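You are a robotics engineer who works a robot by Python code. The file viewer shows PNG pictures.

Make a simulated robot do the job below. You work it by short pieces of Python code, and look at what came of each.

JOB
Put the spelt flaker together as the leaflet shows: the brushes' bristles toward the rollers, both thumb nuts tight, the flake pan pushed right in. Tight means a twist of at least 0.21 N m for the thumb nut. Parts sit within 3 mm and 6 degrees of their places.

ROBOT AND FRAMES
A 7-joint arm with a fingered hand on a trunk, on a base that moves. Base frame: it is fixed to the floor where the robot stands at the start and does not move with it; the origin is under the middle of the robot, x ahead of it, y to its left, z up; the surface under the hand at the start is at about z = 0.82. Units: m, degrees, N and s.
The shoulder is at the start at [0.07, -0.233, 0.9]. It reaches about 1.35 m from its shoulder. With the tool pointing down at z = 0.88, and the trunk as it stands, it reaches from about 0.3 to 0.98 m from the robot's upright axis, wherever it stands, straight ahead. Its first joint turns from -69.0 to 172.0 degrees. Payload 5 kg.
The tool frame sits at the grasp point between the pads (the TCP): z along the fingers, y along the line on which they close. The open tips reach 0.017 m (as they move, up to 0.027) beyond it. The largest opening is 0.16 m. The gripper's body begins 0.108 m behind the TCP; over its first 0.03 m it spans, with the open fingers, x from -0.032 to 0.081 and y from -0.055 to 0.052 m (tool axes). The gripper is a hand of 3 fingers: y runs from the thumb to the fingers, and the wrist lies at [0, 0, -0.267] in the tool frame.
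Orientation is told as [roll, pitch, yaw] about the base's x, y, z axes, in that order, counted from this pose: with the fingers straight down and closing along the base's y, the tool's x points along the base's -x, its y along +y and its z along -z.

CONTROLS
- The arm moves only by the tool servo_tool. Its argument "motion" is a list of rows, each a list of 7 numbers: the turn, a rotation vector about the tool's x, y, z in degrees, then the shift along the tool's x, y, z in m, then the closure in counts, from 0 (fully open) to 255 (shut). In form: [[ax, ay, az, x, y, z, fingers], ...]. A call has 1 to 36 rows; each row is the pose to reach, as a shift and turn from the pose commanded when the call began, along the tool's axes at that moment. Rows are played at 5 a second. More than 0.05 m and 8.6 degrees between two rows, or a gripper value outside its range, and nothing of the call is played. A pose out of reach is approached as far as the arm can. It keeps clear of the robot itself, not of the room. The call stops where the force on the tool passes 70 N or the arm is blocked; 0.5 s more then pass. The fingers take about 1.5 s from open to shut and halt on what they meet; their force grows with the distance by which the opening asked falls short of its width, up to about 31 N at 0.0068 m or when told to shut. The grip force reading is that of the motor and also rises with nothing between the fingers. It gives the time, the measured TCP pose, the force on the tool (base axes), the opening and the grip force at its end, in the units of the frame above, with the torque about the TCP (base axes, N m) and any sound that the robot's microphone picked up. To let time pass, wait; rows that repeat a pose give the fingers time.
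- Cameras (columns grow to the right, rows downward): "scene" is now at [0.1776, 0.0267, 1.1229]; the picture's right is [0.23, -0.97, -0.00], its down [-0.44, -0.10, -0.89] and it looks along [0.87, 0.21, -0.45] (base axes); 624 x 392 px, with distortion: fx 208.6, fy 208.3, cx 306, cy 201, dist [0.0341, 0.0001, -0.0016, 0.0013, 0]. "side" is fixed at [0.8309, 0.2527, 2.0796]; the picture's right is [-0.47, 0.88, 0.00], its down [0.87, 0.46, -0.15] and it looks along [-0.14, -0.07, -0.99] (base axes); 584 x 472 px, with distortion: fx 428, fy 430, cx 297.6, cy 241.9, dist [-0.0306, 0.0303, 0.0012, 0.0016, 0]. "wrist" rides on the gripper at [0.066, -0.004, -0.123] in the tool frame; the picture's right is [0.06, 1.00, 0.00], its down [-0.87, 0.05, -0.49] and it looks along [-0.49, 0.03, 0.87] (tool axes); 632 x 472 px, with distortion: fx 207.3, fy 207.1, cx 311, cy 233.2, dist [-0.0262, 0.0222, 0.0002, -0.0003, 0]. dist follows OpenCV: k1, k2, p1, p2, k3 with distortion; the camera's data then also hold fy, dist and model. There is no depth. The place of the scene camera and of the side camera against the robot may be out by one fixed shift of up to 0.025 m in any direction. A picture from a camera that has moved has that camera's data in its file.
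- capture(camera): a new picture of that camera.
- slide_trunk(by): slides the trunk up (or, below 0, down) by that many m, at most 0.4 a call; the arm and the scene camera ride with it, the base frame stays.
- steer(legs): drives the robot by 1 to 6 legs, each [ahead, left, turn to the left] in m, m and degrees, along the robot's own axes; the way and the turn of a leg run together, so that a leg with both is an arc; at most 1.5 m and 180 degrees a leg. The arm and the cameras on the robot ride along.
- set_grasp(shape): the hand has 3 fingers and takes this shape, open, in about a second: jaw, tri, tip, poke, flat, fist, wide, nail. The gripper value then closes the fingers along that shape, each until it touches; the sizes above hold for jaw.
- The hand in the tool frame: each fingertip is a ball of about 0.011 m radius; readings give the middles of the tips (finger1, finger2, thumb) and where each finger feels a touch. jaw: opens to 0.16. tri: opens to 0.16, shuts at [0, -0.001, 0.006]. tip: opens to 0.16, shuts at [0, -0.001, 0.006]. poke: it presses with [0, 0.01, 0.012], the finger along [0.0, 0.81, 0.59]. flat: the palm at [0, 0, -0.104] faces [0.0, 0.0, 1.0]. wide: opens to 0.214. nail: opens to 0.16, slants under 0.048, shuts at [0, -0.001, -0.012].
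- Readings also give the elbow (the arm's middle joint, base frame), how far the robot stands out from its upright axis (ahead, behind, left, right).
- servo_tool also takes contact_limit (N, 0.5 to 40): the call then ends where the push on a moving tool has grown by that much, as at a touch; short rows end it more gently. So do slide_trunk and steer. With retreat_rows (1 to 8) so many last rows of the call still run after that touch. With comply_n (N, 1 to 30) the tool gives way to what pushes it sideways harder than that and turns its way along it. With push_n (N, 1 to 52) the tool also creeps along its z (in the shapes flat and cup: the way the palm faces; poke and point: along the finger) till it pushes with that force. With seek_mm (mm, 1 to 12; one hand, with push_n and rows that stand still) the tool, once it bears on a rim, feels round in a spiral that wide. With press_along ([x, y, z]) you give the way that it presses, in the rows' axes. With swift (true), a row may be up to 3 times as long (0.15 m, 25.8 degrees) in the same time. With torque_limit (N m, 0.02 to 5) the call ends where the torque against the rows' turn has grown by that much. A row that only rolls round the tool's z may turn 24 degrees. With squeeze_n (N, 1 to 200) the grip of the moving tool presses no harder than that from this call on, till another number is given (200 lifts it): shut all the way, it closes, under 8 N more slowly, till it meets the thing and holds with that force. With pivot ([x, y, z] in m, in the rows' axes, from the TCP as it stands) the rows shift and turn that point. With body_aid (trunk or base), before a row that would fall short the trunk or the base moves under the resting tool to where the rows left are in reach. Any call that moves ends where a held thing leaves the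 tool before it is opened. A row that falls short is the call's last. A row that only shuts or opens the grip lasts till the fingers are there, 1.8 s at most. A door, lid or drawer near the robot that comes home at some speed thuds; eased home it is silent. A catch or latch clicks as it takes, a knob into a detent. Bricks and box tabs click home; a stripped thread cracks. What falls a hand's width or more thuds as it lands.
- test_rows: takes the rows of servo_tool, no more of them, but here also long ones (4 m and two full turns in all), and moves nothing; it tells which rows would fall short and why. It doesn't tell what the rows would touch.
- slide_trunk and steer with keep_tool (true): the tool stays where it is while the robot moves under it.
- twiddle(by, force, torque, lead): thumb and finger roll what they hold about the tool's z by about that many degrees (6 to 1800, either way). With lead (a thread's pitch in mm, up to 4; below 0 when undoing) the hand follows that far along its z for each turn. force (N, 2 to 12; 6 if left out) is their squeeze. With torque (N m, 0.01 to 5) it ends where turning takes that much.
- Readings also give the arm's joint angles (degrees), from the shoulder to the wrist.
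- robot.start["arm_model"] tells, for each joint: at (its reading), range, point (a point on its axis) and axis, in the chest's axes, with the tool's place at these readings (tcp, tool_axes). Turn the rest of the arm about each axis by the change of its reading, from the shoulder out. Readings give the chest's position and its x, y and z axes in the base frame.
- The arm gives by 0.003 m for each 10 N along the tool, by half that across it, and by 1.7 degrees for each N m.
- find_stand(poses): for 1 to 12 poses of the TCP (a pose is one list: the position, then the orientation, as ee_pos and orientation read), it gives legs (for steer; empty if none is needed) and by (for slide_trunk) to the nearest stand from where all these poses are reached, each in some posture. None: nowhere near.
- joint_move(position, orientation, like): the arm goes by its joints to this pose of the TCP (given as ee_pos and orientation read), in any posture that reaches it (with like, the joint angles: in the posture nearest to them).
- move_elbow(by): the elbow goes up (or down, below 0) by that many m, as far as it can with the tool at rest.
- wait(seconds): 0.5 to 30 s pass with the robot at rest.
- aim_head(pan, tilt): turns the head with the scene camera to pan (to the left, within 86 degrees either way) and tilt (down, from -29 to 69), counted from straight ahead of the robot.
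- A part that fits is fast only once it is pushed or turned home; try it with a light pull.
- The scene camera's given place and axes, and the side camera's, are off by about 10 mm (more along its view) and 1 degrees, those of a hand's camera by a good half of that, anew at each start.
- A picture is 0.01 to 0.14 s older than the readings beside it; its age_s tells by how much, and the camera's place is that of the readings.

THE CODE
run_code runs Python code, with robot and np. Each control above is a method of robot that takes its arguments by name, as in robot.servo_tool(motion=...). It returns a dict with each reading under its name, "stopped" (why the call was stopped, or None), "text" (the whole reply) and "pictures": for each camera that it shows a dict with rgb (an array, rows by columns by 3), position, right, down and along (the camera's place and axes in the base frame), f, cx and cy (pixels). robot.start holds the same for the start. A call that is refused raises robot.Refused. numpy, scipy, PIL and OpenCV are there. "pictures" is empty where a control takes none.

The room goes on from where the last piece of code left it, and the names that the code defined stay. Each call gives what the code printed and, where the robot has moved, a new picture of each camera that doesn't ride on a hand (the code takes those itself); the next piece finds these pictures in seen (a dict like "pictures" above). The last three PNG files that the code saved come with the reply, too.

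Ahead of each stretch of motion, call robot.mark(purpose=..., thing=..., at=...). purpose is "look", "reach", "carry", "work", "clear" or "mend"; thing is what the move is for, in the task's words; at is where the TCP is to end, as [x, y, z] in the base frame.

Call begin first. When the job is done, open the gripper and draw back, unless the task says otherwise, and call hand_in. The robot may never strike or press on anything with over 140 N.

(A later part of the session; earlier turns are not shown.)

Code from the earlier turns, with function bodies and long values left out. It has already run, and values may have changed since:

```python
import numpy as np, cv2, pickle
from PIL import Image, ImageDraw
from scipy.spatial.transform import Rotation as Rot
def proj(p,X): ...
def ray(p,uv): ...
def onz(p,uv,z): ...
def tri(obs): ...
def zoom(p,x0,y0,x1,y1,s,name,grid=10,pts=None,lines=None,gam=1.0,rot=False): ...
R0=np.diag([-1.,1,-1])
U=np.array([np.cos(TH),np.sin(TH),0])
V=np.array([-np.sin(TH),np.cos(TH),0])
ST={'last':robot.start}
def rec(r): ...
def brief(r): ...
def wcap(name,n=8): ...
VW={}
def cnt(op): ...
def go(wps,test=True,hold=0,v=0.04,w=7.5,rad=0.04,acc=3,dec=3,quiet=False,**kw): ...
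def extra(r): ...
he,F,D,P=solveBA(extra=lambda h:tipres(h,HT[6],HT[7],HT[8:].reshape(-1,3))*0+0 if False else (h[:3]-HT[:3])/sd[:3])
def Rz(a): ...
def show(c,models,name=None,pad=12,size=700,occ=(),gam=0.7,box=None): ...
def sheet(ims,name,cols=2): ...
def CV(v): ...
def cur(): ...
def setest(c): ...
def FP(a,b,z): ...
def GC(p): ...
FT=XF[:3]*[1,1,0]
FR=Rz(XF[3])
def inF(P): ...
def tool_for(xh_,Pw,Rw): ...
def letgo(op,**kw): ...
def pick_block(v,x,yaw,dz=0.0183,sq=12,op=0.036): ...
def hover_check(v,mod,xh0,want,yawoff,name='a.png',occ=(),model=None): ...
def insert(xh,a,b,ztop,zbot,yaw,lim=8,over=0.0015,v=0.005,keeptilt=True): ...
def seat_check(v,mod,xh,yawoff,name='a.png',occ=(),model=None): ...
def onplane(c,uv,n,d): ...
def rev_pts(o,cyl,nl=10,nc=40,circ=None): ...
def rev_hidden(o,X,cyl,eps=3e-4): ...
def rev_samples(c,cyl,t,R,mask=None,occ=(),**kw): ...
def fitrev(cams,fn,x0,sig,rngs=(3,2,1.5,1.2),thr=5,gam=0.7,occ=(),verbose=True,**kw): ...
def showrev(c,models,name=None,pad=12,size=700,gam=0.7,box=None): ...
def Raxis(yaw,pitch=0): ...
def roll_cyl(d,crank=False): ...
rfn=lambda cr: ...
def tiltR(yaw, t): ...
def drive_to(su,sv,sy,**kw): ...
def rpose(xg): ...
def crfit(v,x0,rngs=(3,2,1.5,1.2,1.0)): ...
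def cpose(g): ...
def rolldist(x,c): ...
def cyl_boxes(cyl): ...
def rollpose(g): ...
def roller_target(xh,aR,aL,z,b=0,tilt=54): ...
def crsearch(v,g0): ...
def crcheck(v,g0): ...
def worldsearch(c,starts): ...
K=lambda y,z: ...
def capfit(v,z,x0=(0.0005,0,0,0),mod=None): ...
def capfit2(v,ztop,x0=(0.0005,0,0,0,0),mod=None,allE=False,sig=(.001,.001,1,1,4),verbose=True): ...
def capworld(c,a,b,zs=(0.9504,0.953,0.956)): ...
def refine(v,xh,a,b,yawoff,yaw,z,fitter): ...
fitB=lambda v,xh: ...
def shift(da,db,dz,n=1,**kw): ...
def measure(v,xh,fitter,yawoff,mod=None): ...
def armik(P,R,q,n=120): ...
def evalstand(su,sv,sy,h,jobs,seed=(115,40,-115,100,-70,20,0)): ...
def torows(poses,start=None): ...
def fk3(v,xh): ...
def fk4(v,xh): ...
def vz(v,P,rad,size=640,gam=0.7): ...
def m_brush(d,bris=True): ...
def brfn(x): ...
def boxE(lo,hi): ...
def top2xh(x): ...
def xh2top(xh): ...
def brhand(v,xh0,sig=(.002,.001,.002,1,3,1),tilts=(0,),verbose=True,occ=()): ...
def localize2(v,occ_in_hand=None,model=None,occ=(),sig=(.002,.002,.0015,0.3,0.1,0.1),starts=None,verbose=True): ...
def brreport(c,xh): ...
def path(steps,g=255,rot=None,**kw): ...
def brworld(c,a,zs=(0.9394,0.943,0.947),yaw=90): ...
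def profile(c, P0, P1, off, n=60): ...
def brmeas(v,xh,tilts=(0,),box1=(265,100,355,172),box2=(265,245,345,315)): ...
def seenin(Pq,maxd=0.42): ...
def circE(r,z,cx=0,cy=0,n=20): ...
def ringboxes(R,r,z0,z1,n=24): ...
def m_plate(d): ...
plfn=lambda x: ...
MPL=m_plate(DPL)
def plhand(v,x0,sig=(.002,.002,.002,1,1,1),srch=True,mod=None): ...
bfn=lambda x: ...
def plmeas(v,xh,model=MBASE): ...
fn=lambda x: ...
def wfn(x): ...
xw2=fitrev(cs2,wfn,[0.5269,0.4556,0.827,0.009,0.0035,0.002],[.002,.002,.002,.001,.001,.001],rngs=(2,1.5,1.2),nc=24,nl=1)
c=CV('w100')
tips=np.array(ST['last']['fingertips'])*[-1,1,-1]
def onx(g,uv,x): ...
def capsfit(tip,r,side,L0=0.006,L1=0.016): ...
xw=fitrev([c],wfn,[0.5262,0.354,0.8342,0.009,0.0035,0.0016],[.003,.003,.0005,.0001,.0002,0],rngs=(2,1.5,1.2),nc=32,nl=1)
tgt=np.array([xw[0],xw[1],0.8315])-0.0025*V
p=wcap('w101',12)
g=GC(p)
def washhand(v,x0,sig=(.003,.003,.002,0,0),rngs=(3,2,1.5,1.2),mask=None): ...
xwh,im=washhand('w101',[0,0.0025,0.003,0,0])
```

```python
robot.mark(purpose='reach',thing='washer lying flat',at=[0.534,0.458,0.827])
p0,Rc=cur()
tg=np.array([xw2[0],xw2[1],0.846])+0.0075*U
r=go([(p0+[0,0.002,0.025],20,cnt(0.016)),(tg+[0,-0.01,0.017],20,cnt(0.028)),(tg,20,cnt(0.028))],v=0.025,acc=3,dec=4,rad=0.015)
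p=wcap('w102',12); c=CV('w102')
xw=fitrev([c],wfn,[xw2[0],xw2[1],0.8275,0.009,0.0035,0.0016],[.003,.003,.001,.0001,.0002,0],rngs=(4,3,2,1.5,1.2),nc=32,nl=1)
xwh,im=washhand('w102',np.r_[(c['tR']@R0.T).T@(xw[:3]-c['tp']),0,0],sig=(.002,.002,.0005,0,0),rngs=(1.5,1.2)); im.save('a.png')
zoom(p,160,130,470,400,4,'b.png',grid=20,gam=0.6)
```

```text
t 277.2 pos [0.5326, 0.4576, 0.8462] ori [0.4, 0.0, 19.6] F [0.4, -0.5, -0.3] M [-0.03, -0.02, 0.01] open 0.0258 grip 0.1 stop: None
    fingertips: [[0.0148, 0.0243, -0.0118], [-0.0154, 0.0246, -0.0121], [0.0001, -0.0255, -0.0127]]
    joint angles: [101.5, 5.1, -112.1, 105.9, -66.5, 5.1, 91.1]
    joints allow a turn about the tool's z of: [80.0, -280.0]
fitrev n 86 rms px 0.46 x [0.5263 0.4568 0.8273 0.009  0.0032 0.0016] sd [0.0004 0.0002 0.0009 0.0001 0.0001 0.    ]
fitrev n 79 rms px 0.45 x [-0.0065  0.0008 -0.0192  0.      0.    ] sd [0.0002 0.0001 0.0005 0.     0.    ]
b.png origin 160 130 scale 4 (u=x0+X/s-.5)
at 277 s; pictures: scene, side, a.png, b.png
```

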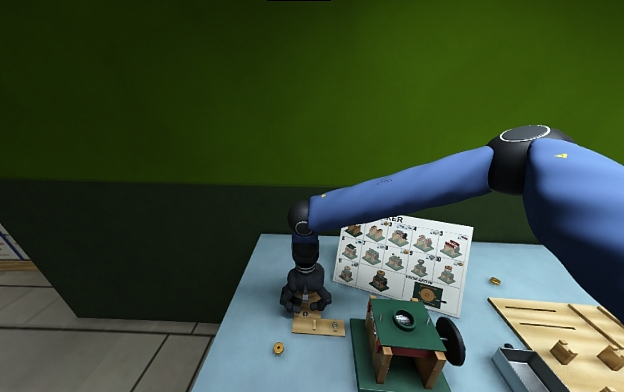

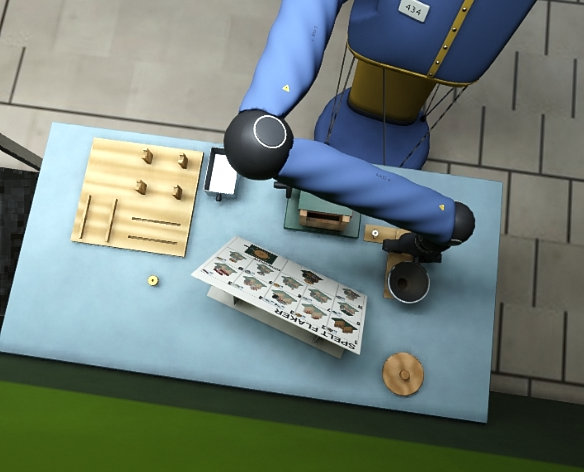

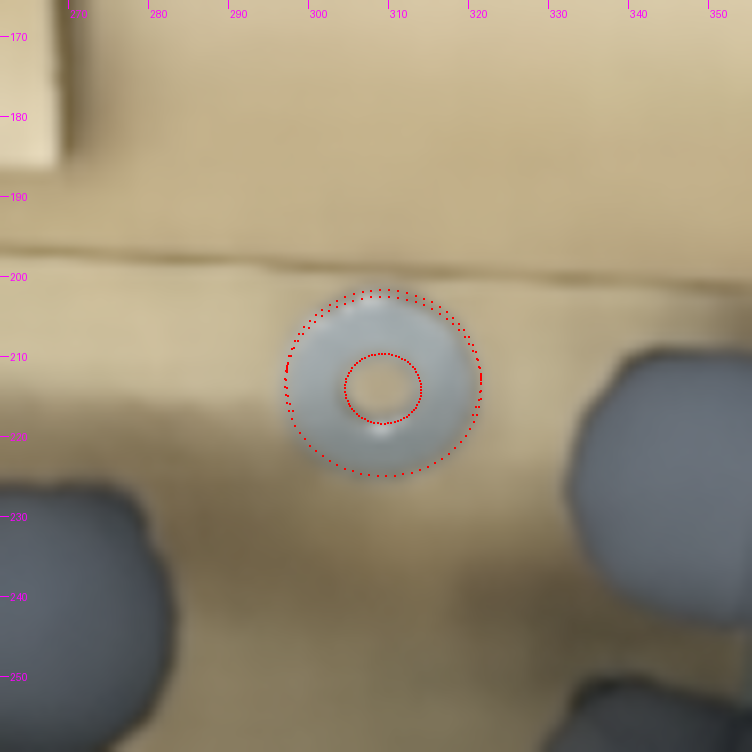

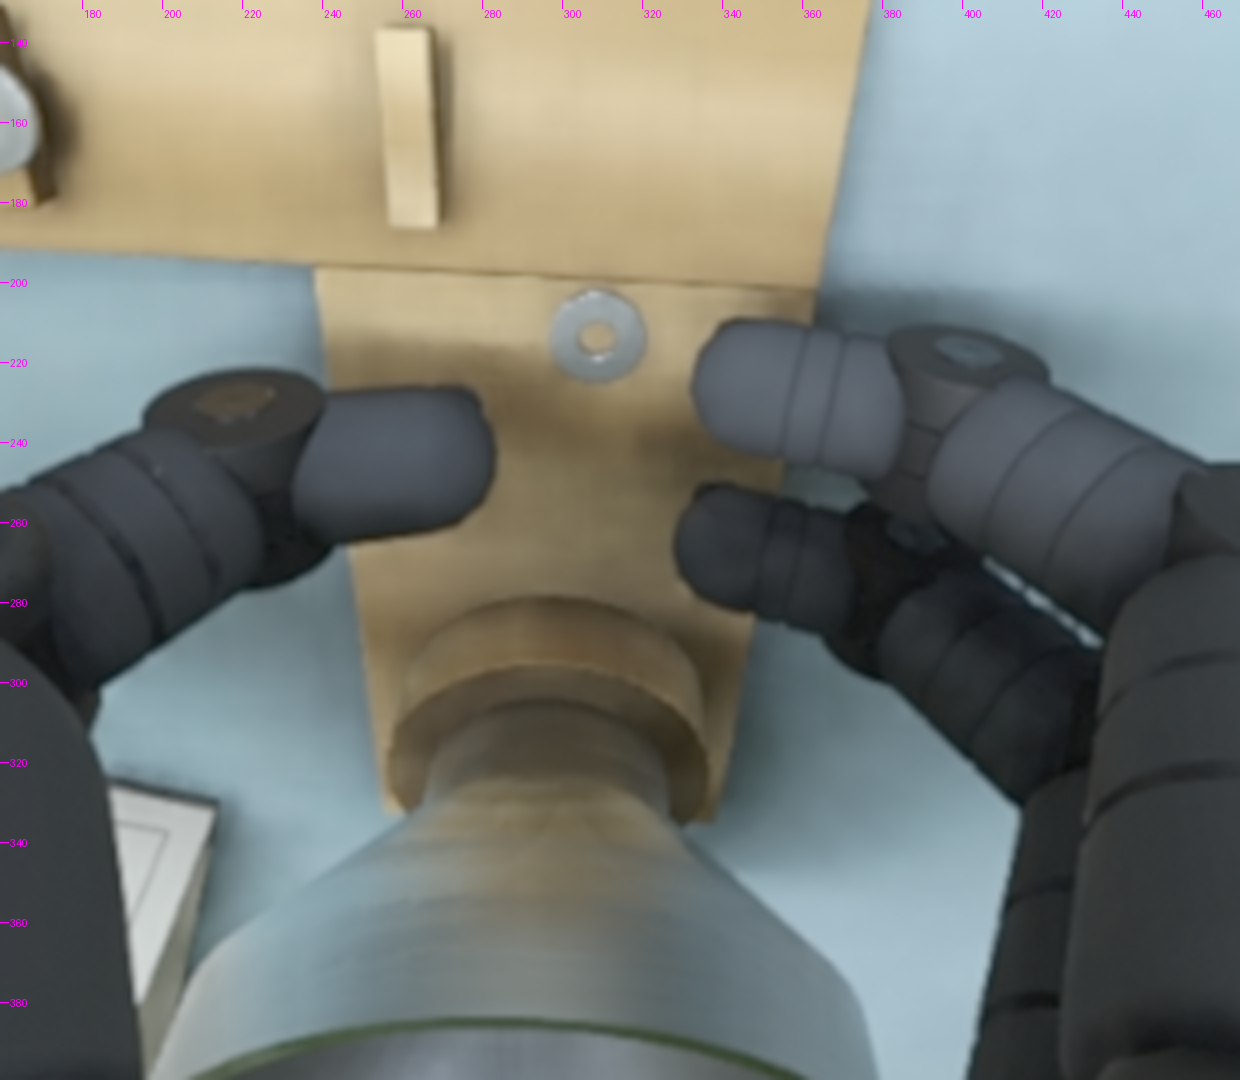

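```python
print('hopper rim near point in G',onz(GC(p),(297,384),0.91-0.8462)[0], 'other heights',onz(GC(p),(297,384),0.92-0.8462)[0])
def gmove(steps,g=None,**kw):
    # steps in the hand's z-up frame G (x away from the camera, y toward the fingers)
    g=float(ST['g']) if g is None else g
    rows=[[0,0,0,-float(s[0]),float(s[1]),-float(s[2]),float(g)] for s in steps]
    r=rec(robot.servo_tool(motion=rows,**kw)); ST['g']=g; brief(r); extra(r); return r
r=gmove([(0.0005,0.0006,-0.004),(0.001,0.0012,-0.010),(0.0011,0.0013,-0.015),(0.0011,0.0013,-0.0175)],contact_limit=3)
p=wcap('w103',12)
xwh,im=washhand('w103',[-0.0076,-0.0005,-0.0017,0,0],sig=(.002,.002,.001,0,0)); im.save('a.png')
print(tri([(CV('w102'),proj(GC(VW['w102']),[-0.0065,0.0008,-0.0192])[0]),(CV('w99'),(351,241))]))
```

```text
hopper rim near point in G [ 0.0563 -0.0009  0.0638] other heights [ 0.0337 -0.0008  0.0738]
t 278.4 pos [0.5352, 0.4595, 0.8273] ori [0.4, 0.0, 19.6] F [-0.3, 0.3, 0.2] M [-0.02, -0.01, -0.02] open 0.0258 grip 0.0 stop: None
    fingertips: [[0.0148, 0.0243, -0.0118], [-0.0154, 0.0246, -0.0121], [0.0001, -0.0255, -0.0127]]
    joint angles: [100.5, 4.5, -113.3, 104.8, -65.5, 4.4, 90.5]
    joints allow a turn about the tool's z of: [80.0, -280.0]
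fitrev n 78 rms px 0.56 x [-0.0089 -0.001  -0.0015  0.      0.    ] sd [0.0003 0.0001 0.0007 0.     0.    ]
(array([0.5273, 0.4572, 0.8243]), [array([-0. , -0.4]), array([-0.1,  0.1])])
at 278 s; pictures: scene, side, a.png
```

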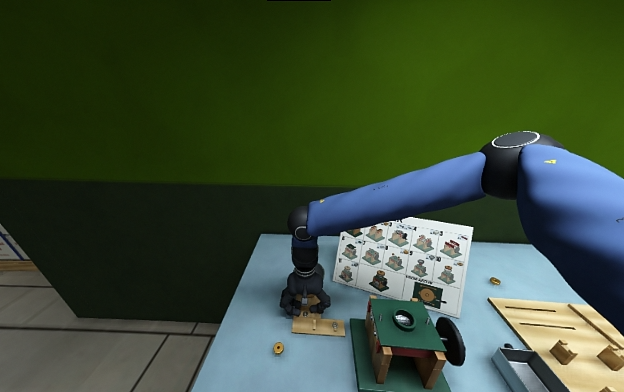

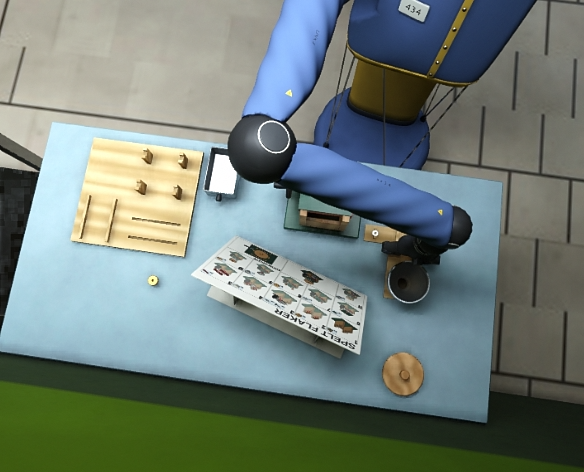

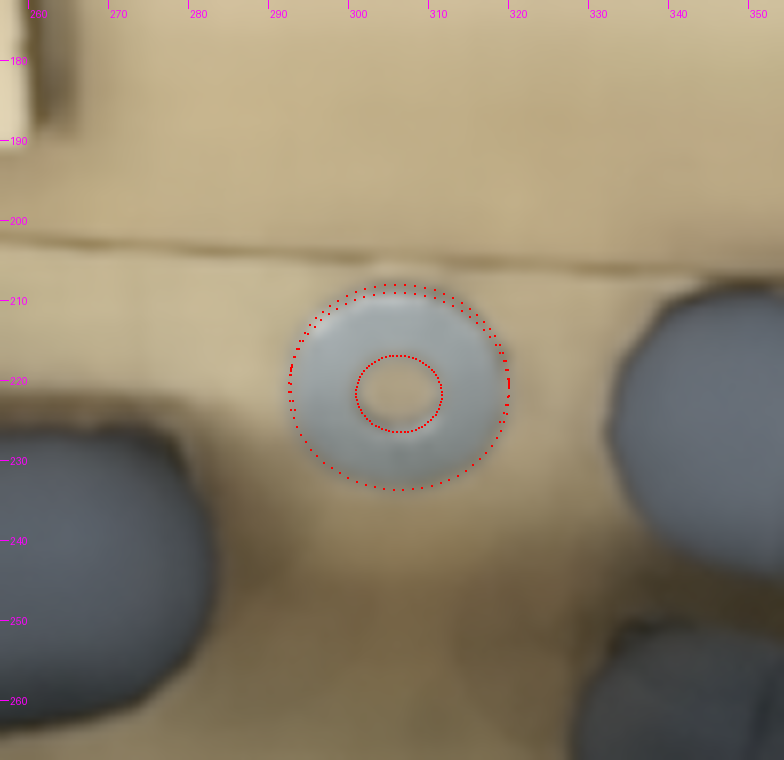

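```python
r=gmove([(-0.0007,-0.0002,0)]*5,push_n=3)
p=wcap('w104',12)
xwh,im=washhand('w104',[-0.0078,-0.0008,0.002,0,0],sig=(.002,.002,.0005,0,0)); im.save('a.png')
```

```text
t 279.8 pos [0.5343, 0.4601, 0.8247] ori [0.4, -0.1, 19.6] F [-0.3, 0.4, 4.1] M [0.01, -0.02, 0.03] open 0.0263 grip 0.1 stop: None
    mean force: [0.1, -0.14, 1.38]
    fingertips: [[0.0148, 0.0243, -0.0118], [-0.015, 0.0232, -0.0125], [0.0001, -0.0255, -0.0127]]
    touch: [[0.0177, 0.0188, -0.0007], [-0.0137, 0.018, -0.0009], [0.0, -0.0257, -0.0021]]
    joint angles: [100.3, 4.5, -113.4, 104.8, -65.4, 4.0, 90.5]
    joints allow a turn about the tool's z of: [80.0, -280.0]
fitrev n 78 rms px 0.49 x [-0.0082 -0.001   0.0022  0.      0.    ] sd [0.0003 0.0001 0.0005 0.     0.    ]
at 280 s; pictures: scene, side, a.png
```

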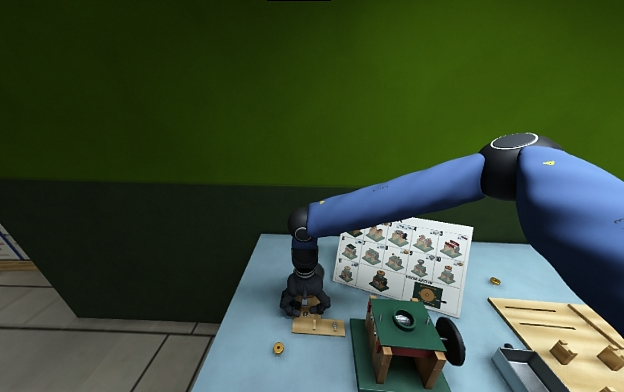

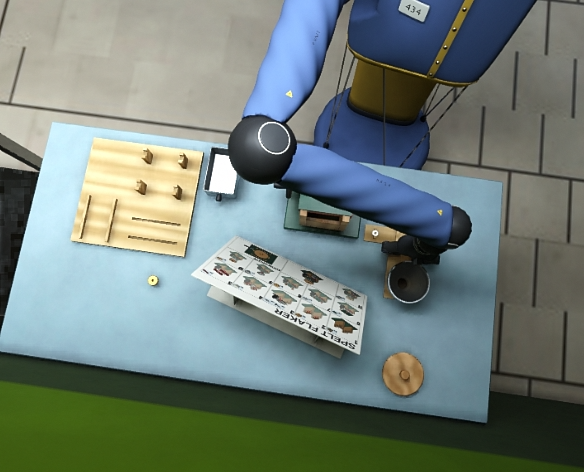

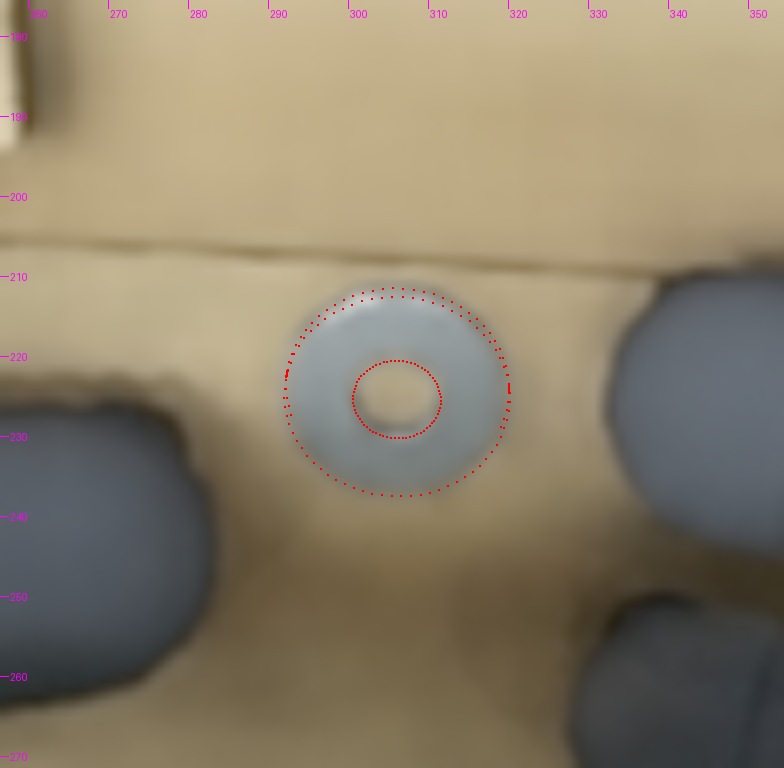

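```python
r=gmove([(0,0,0)]*4,g=255,push_n=3,squeeze_n=5)
p=wcap('w105',12)
zoom(p,270,195,350,285,10,'a.png',gam=0.55,grid=5)
```

```text
t 281.1 pos [0.534, 0.4599, 0.8243] ori [0.3, 0.0, 19.7] F [0.8, -1.0, 3.0] M [-0.01, 0.02, -0.02] open 0.0076 grip 4.9 stop: None
    mean force: [0.51, -0.16, 3.04]
    fingertips: [[0.0151, 0.0138, -0.0119], [-0.0146, 0.0105, -0.0115], [-0.0003, -0.0196, -0.0141]]
    touch: [[0.0108, 0.0088, -0.0019], -, [0.0035, -0.0165, -0.0015]]
    joint angles: [100.3, 4.5, -113.4, 104.8, -65.4, 4.0, 90.6]
    joints allow a turn about the tool's z of: [80.0, -280.0]
a.png origin 270 195 scale 10 (u=x0+X/s-.5)
at 281 s; pictures: scene, side, a.png
```

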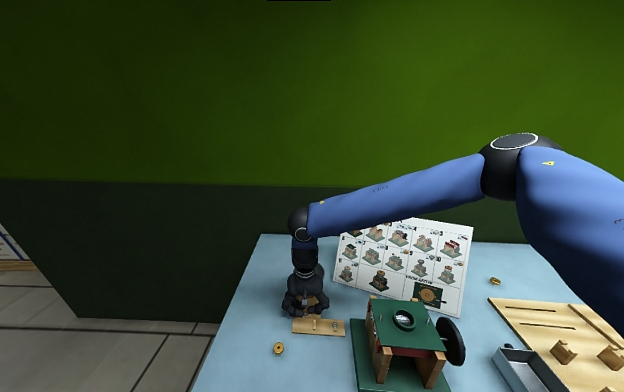

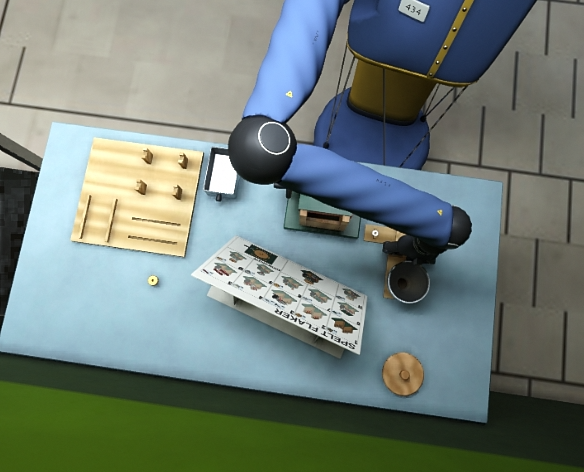

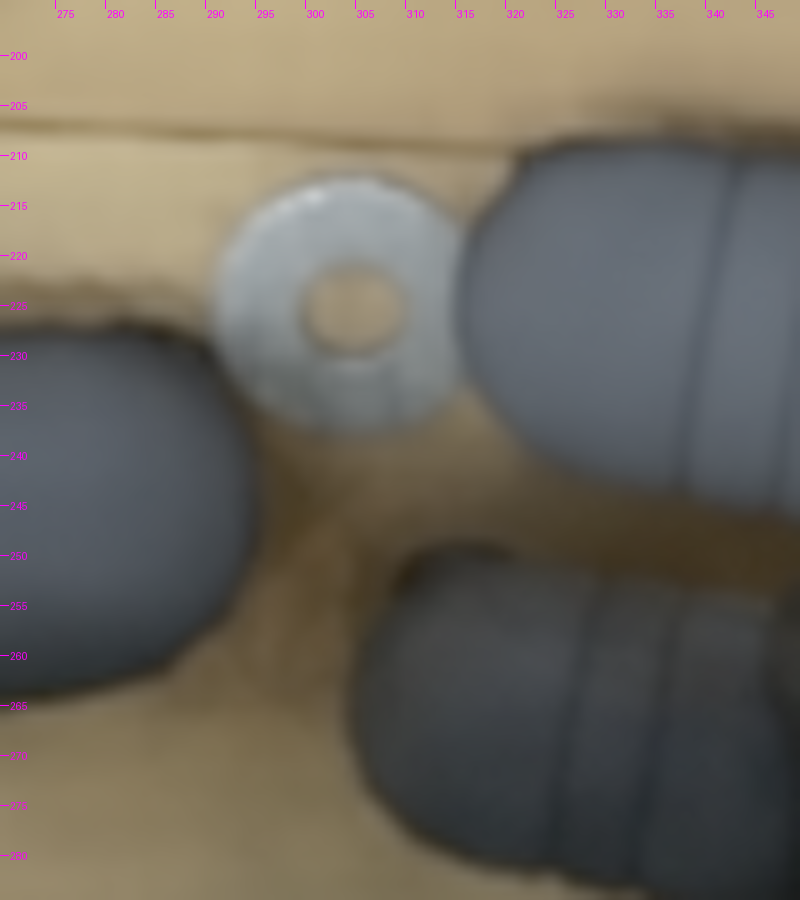

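```python
robot.mark(purpose='carry',thing='washer',at=[float(q) for q in FP(0,0.0563,0.98)])
r=gmove([(0,0,0.004),(0,0,0.012),(0,0,0.020),(0,0,0.028)],g=255)
p=wcap('w106',12)
xwh,im=washhand('w106',[-0.008,-0.002,0.002,0,0],sig=(.002,.002,.001,10,10))
sheet([im,zoom(p,270,195,350,285,9,None,gam=0.55,grid=5)],'a.png')
```

```text
t 282.3 pos [0.5351, 0.4602, 0.8513] ori [0.4, -0.1, 19.6] F [-0.1, 0.1, -0.8] M [0.0, -0.03, 0.03] open 0.0057 grip 5.5 stop: None
    fingertips: [[0.0154, 0.0152, -0.0107], [-0.0154, 0.0087, -0.0128], [-0.0004, -0.0178, -0.0131]]
    touch: [[0.0092, 0.0077, -0.0016], -, [0.0073, -0.0103, -0.0016]]
    joint angles: [101.8, 4.9, -111.8, 105.5, -66.7, 5.6, 90.9]
    joints allow a turn about the tool's z of: [80.0, -280.0]
fitrev n 41 rms px 0.38 x [-0.0078 -0.0009  0.0018 -0.1735 -7.0625] sd [0.0005 0.0001 0.001  2.9681 6.2923]
None origin 270 195 scale 9 (u=x0+X/s-.5)
at 282 s; pictures: scene, side, a.png
```

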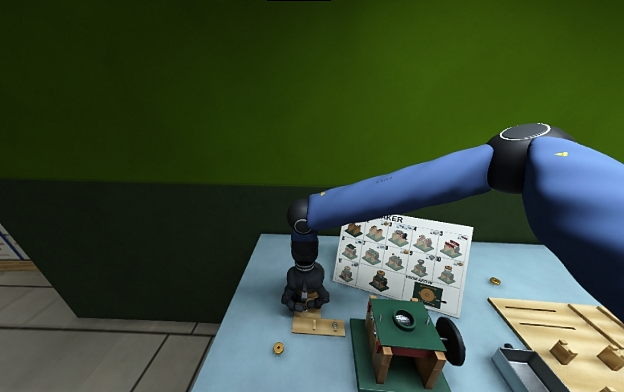

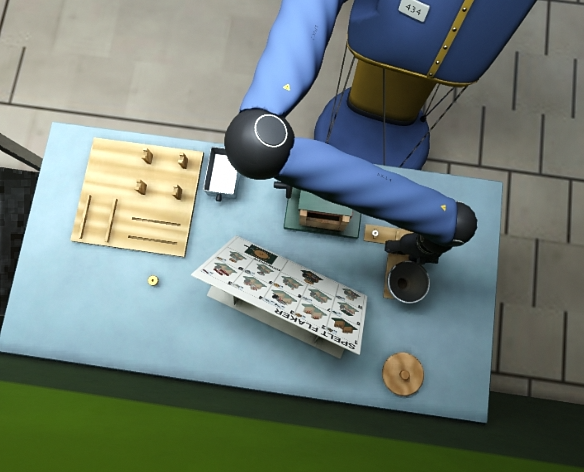

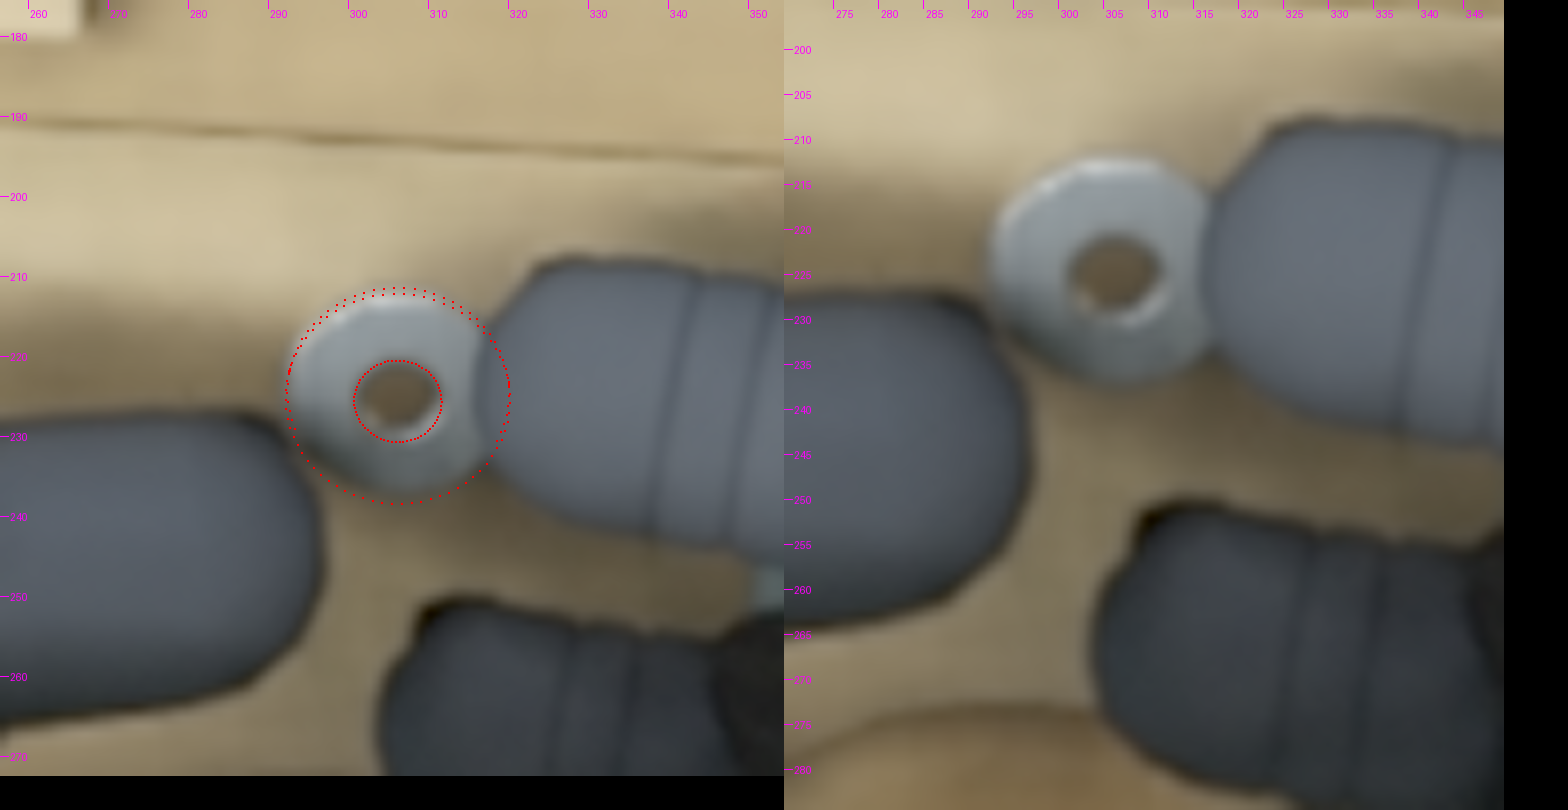

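```python
ZPL=0.975; ZS=0.995
Rp=Rz(90)
Ew=MPL[0]@Rp.T+[0,0,ZPL]
lo=MPL[1][:,0]@Rp.T; hi=MPL[1][:,1]@Rp.T
Bw=np.stack([np.minimum(lo,hi),np.maximum(lo,hi)],1)+[0,0,ZPL]
keep=~((np.abs(np.abs(Ew[:,:,1])-0.0563)<0.0045).all(1)&(np.abs(Ew[:,:,0])<0.005).all(1))&(Ew[:,:,2]>ZPL-1e-4).all(1)
MPLW=(Ew[keep],Bw)
xw_h=np.array([-0.008,-0.001,0.0018,0,0,0])
tp,tR=tool_for(xw_h,FP(0,0.0563,ZS+0.0016+0.006),Rz(110)); print(tp)
p0,Rc=cur()
wps=[(p0+[-0.004,-0.002,0.08],20),([0.52,0.40,1.02],45),(tp+[0.003,0.035,0.04],102),(tp+[0,0,0.022],110),(tp,tR)]
r=go(wps,v=0.025,w=6,rad=0.03,acc=4,dec=6)
p=wcap('w107',12)
def locpl(v,verbose=False):
    c,oc=localize2(v,model=MPLW,sig=(.002,.002,.0015,0.3,0.03,0.03),starts=[(0,0,0),(0.002,0,0),(-0.002,0,0),(0,0.002,0),(0,-0.002,0)],verbose=verbose); setest(c); print('D',D[v]); return c
def washmeas(v,x0,b):
    xwh,im=washhand(v,x0,sig=(.001,.001,.0003,3,3),rngs=(1.5,1.2)); c=locpl(v)
    Wp=c['tp']+c['tR']@R0.T@xwh[:3]; print('washer top in frame',inF(Wp))
    im2=showrev(c,[([[ZS-0.001,ZS,0.0021]],FP(0,b,0),FR),([[ZPL,ZS-0.001,0.003]],FP(0,b,0),FR)],size=600,box=(285,195,335,250),gam=0.6)
    sheet([im,im2,show(c,[(*MPLW,FT,FR)],size=700),zoom(VW[v],285,195,335,250,11,None,gam=0.6,grid=5)],'a.png',2); return xwh,c,inF(Wp)
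xwh,c,pos=washmeas('w107',[-0.008,-0.001,0.0018,0,0],0.0563)
```

```text
[0.4945 0.243  1.0008]
t 287.5 pos [0.4958, 0.2425, 1.0001] ori [0.5, 0.1, 110.0] F [-0.7, 0.4, 0.3] M [0.0, 0.02, -0.06] open 0.005 grip 5.2 stop: None
    fingertips: [[0.0153, 0.0133, -0.0105], [-0.0143, 0.0078, -0.0132], [-0.0004, -0.0178, -0.0131]]
    touch: [[0.0092, 0.0066, -0.0012], -, [0.0066, -0.0104, -0.0013]]
    joint angles: [119.8, 26.7, -112.7, 131.3, -66.5, 14.6, 3.3]
    joints allow a turn about the tool's z of: [170.0, -170.0]
fitrev n 5 rms px 0.00 x [-0.008  -0.001   0.0018  0.      0.    ] sd [0.001  0.001  0.0003 3.     3.    ]
D [ 0.0002  0.0005 -0.001   0.0039 -0.0037 -0.0004]
washer top in frame [0.0012 0.0546 1.0008]
None origin 285 195 scale 11 (u=x0+X/s-.5)
at 288 s; pictures: scene, side, a.png
```

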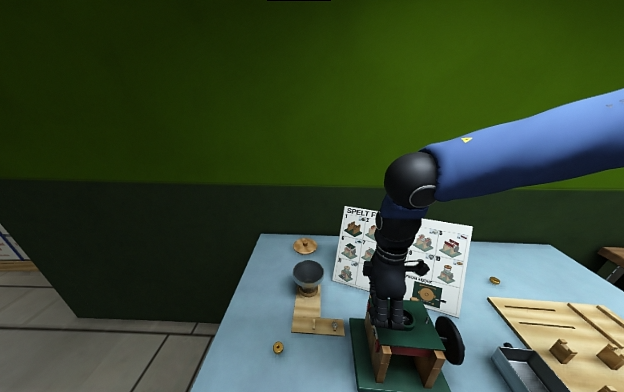

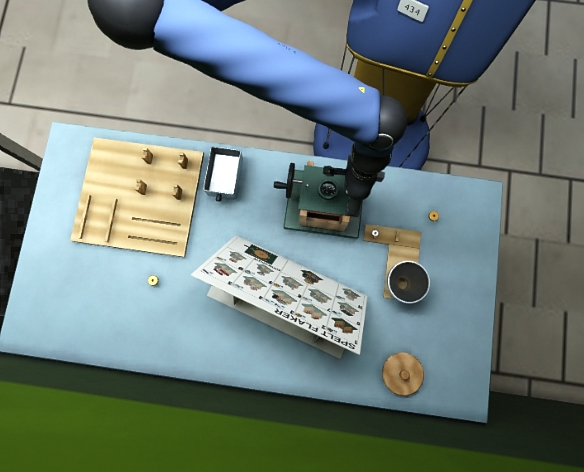

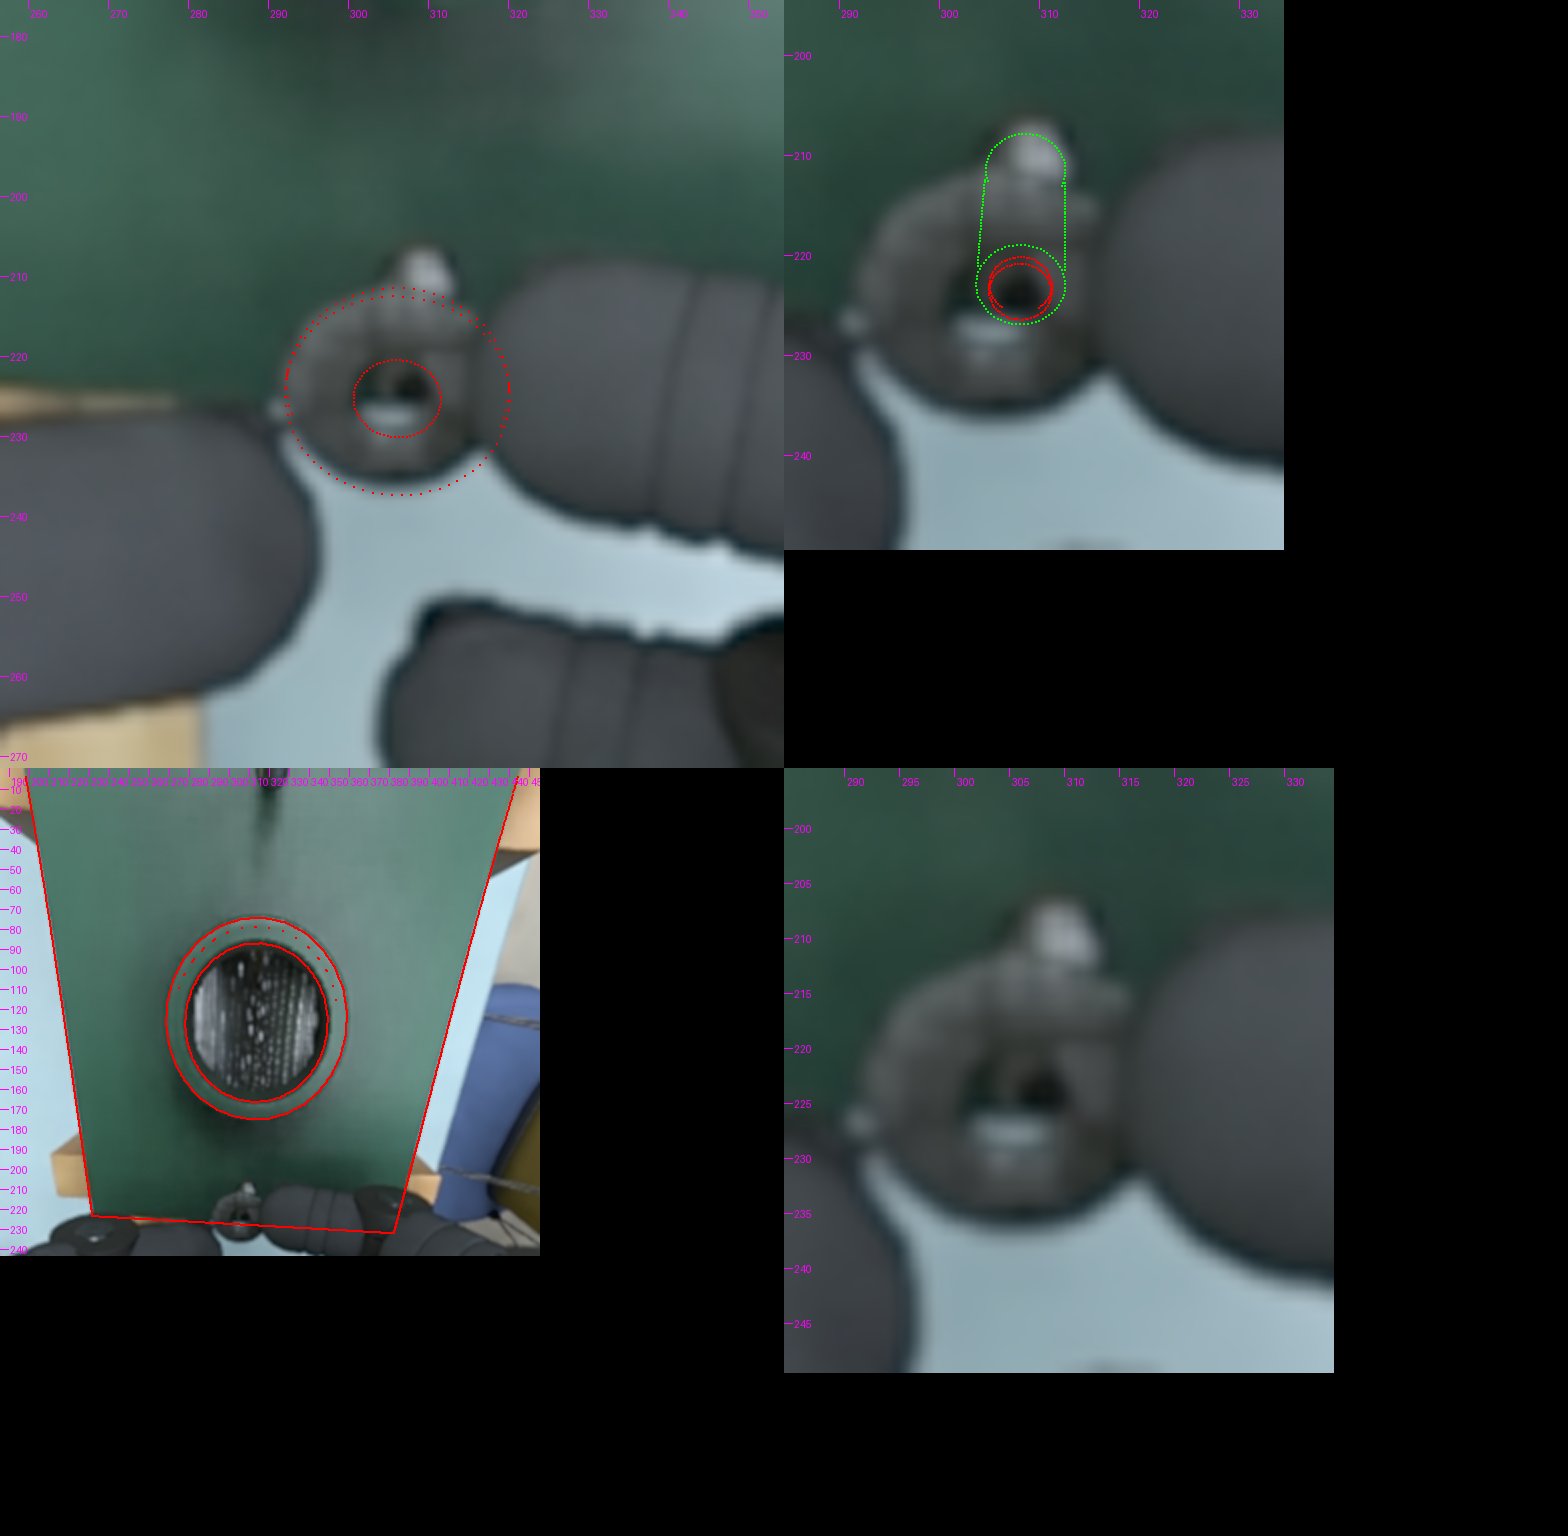

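```python
def washmask(v):
    g=GC(VW[v]); m=np.zeros(g['rgb'].shape[:2],np.uint8); tips=np.array(VW[v]['tips'])*[-1,1,-1]
    for t,rr in zip(tips,(0.0102,0.0102,0.0116)):
        uv=proj(g,t)[0]; rp=rr/((t-g['position'])@g['along'])*207; cv2.circle(m,(int(round(uv[0])),int(round(uv[1]))),int(rp+1.5),1,-1)
    return m>0
def washmeas(v,x0,b):
    xwh,im=washhand(v,x0,sig=(.001,.001,.0003,3,3),rngs=(1.5,1.2,1.0),mask=washmask(v)); c=locpl(v)
    Wp=c['tp']+c['tR']@R0.T@xwh[:3]; print('washer top in frame',inF(Wp))
    im2=showrev(c,[([[ZS-0.001,ZS,0.0021]],FP(0,b,0),FR),([[ZPL,ZS-0.001,0.003]],FP(0,b,0),FR)],size=600,box=(285,195,335,250),gam=0.6)
    sheet([im,im2,zoom(VW[v],285,195,335,250,11,None,gam=0.6,grid=5)],'a.png',3); return xwh,c,inF(Wp)
xwh,c,pos=washmeas('w107',[-0.0084,-0.0015,0.0017,0,0],0.0563)
da,db=0-pos[0],0.0563-pos[1]; print(da,db)
r=path([(da*0.5,db*0.5,-0.0003),(da*0.9,db*0.9,-0.0008)])
p=wcap('w108',12); xwh,c,pos=washmeas('w108',xwh,0.0563)
```

```text
fitrev n 66 rms px 0.41 x [-0.0083 -0.0013  0.0015 -0.6322  1.167 ] sd [0.0002 0.0001 0.0004 1.9852 1.3654]
D [ 0.0002  0.0005 -0.001   0.0039 -0.0037 -0.0004]
washer top in frame [0.0015 0.0543 1.0006]
None origin 285 195 scale 11 (u=x0+X/s-.5)
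-0.0015489422758708934 0.0020288572089587065
t 288.2 pos [0.4928, 0.2426, 0.9998] ori [0.2, 0.1, 109.8] F [0.2, -0.5, -0.2] M [0.03, -0.01, 0.03] open 0.005 grip 4.5 stop: None
   F in frame [ 0.017  -0.5382 -0.2   ] M [ 0.0248 -0.0197  0.03  ]
fitrev n 68 rms px 0.38 x [-0.0083 -0.0013  0.0014 -2.0518  1.0978] sd [0.0002 0.0001 0.0003 1.9785 1.3194]
D [ 0.0004  0.0005 -0.0004  0.0029 -0.0006  0.0022]
washer top in frame [-0.0002  0.0567  1.0004]
None origin 285 195 scale 11 (u=x0+X/s-.5)
at 288 s; pictures: scene, side
```

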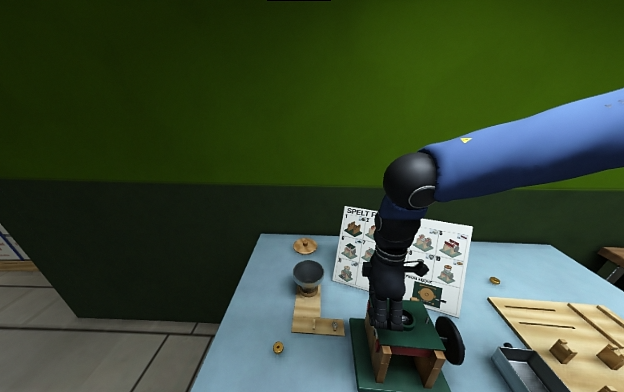

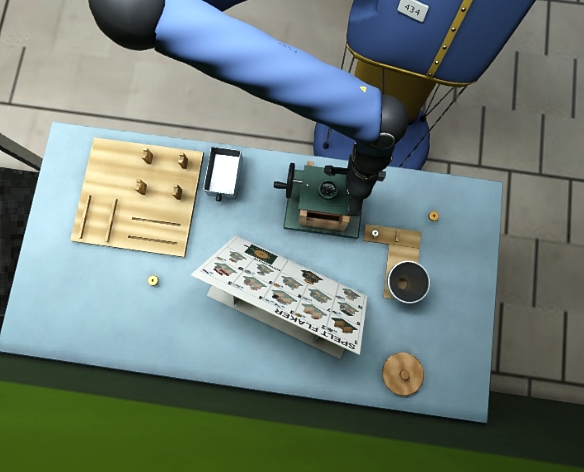

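```python
st=[(0.0001,-0.0002,-0.001),(0.0002,-0.0003,-0.002),(0.0002,-0.0003,-0.003),(0.0002,-0.0003,-0.004),(0.0002,-0.0003,-0.005),(0.0002,-0.0003,-0.0065),(0.0002,-0.0003,-0.008),(0.0002,-0.0003,-0.010)]
r=path(st,contact_limit=1.8); extra(r)
p=wcap('w109',12); xwh,c,pos=washmeas('w109',xwh,0.0563)
Image.open('a.png').save('b.png')
```

```text
t 290.6 pos [0.4934, 0.2413, 0.9923] ori [0.2, 0.1, 109.8] F [-1.2, 0.4, 0.0] M [-0.03, 0.02, 0.01] open 0.0034 grip 5.0 stop: stopped in row 8: the force on the tool changed by as much as was asked; the commanded pose now lies on the row's line, as far along as the tool got
   F in frame [-0.9909  0.7862  0.    ] M [-0.0214  0.0291  0.01  ]
    fingertips: [[0.0148, 0.0129, -0.012], [-0.0143, 0.0078, -0.0132], [0.0004, -0.0151, -0.0132]]
    touch: [[0.0095, 0.0066, -0.0005], -, [0.005, -0.0095, -0.0027]]
    joint angles: [119.1, 26.5, -112.8, 131.5, -66.5, 13.7, 3.6]
    joints allow a turn about the tool's z of: [170.0, -170.0]
    stopped in row 8: the force on the tool changed by as much as was asked; the commanded pose now lies on the row's line, as far along as the tool got
fitrev n 46 rms px 0.41 x [-0.0073 -0.0014  0.0014 -1.4211 -0.5368] sd [0.0002 0.0001 0.0003 2.3939 1.6736]
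D [ 0.001   0.0013 -0.0009  0.0009 -0.0016  0.0018]
washer top in frame [-0.0002  0.0566  0.9928]
None origin 285 195 scale 11 (u=x0+X/s-.5)
at 291 s; pictures: scene, side
```

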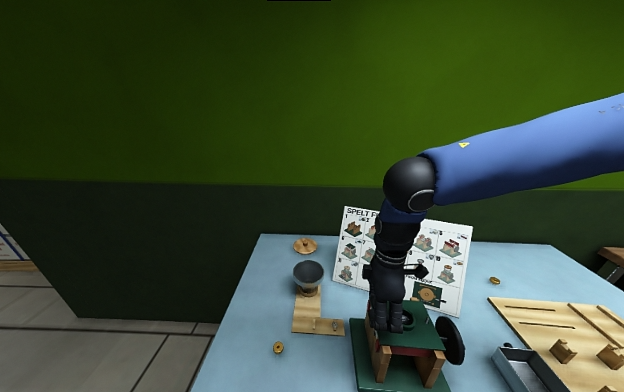

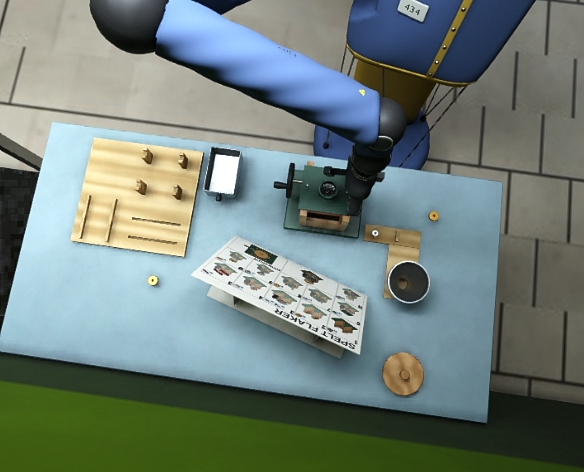

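```python
sheet([zoom(VW['w108'],280,195,335,250,13,None,gam=0.55,grid=5),zoom(VW['w109'],280,195,335,250,13,None,gam=0.55,grid=5)],'a.png',2)
```

```text
None origin 280 195 scale 13 (u=x0+X/s-.5)
None origin 280 195 scale 13 (u=x0+X/s-.5)
at 291 s; pictures: a.png
```

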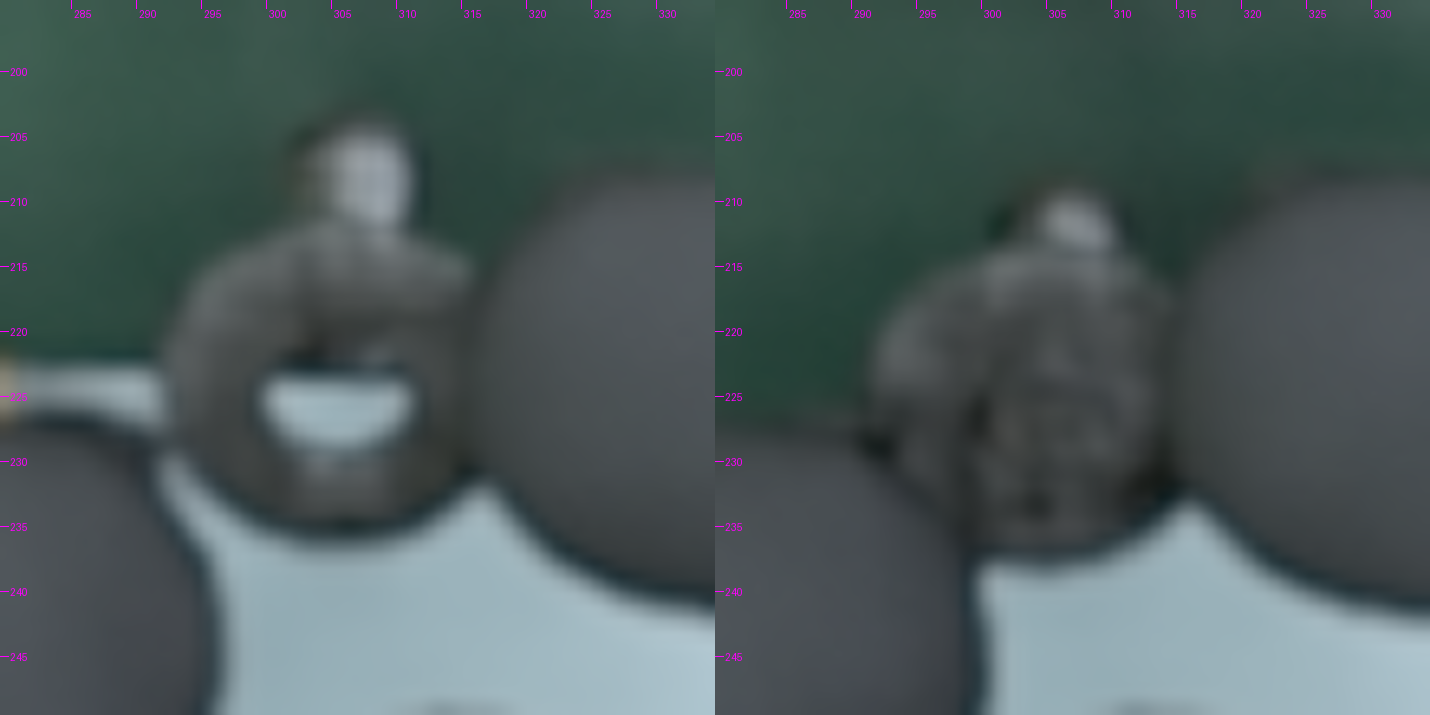

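```python
st=[(-0.0003,0.0003,-0.001),(-0.0004,0.0004,-0.003),(-0.0004,0.0004,-0.006),(-0.0004,0.0004,-0.009),(-0.0004,0.0004,-0.012)]
r=path(st,contact_limit=3); extra(r)
p=wcap('w110',12)
if r['ee_pos'][2]<0.988:
    r=letgo(0.024); extra(r)
p2=wcap('w111',12)
sheet([zoom(p,275,195,340,260,11,None,gam=0.55,grid=5),zoom(p2,275,195,340,260,11,None,gam=0.55,grid=5)],'a.png',2)
```

```text
t 292.1 pos [0.4927, 0.2422, 0.98] ori [0.2, 0.1, 109.9] F [-0.5, -0.4, 0.9] M [0.0, -0.01, 0.0] open 0.0029 grip 4.9 stop: None
   F in frame [-0.6066 -0.2049  0.9   ] M [-0.0034 -0.0094  0.    ]
    fingertips: [[0.0148, 0.0129, -0.012], [-0.0143, 0.0078, -0.0132], [0.0004, -0.0151, -0.0132]]
    touch: [[0.0094, 0.0072, -0.0011], -, [0.005, -0.0107, -0.0025]]
    joint angles: [117.9, 26.2, -113.3, 131.5, -66.3, 12.2, 3.6]
    joints allow a turn about the tool's z of: [170.0, -170.0]
t 293.1 pos [0.4926, 0.242, 0.98] ori [0.4, 0.2, 110.0] F [-0.3, 1.2, -0.2] M [-0.01, 0.03, 0.01] open 0.0226 grip 0.0 stop: None
    mean force: [0.03, -0.03, -0.14]
    fingertips: [[0.0156, 0.0216, -0.012], [-0.0152, 0.0223, -0.0119], [-0.0003, -0.0239, -0.0129]]
    joint angles: [117.9, 26.3, -113.3, 131.5, -66.3, 12.2, 3.6]
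    joints allow a turn about the tool's z of: [170.0, -170.0]
None origin 275 195 scale 11 (u=x0+X/s-.5)
None origin 275 195 scale 11 (u=x0+X/s-.5)
at 293 s; pictures: scene, side, a.png
```

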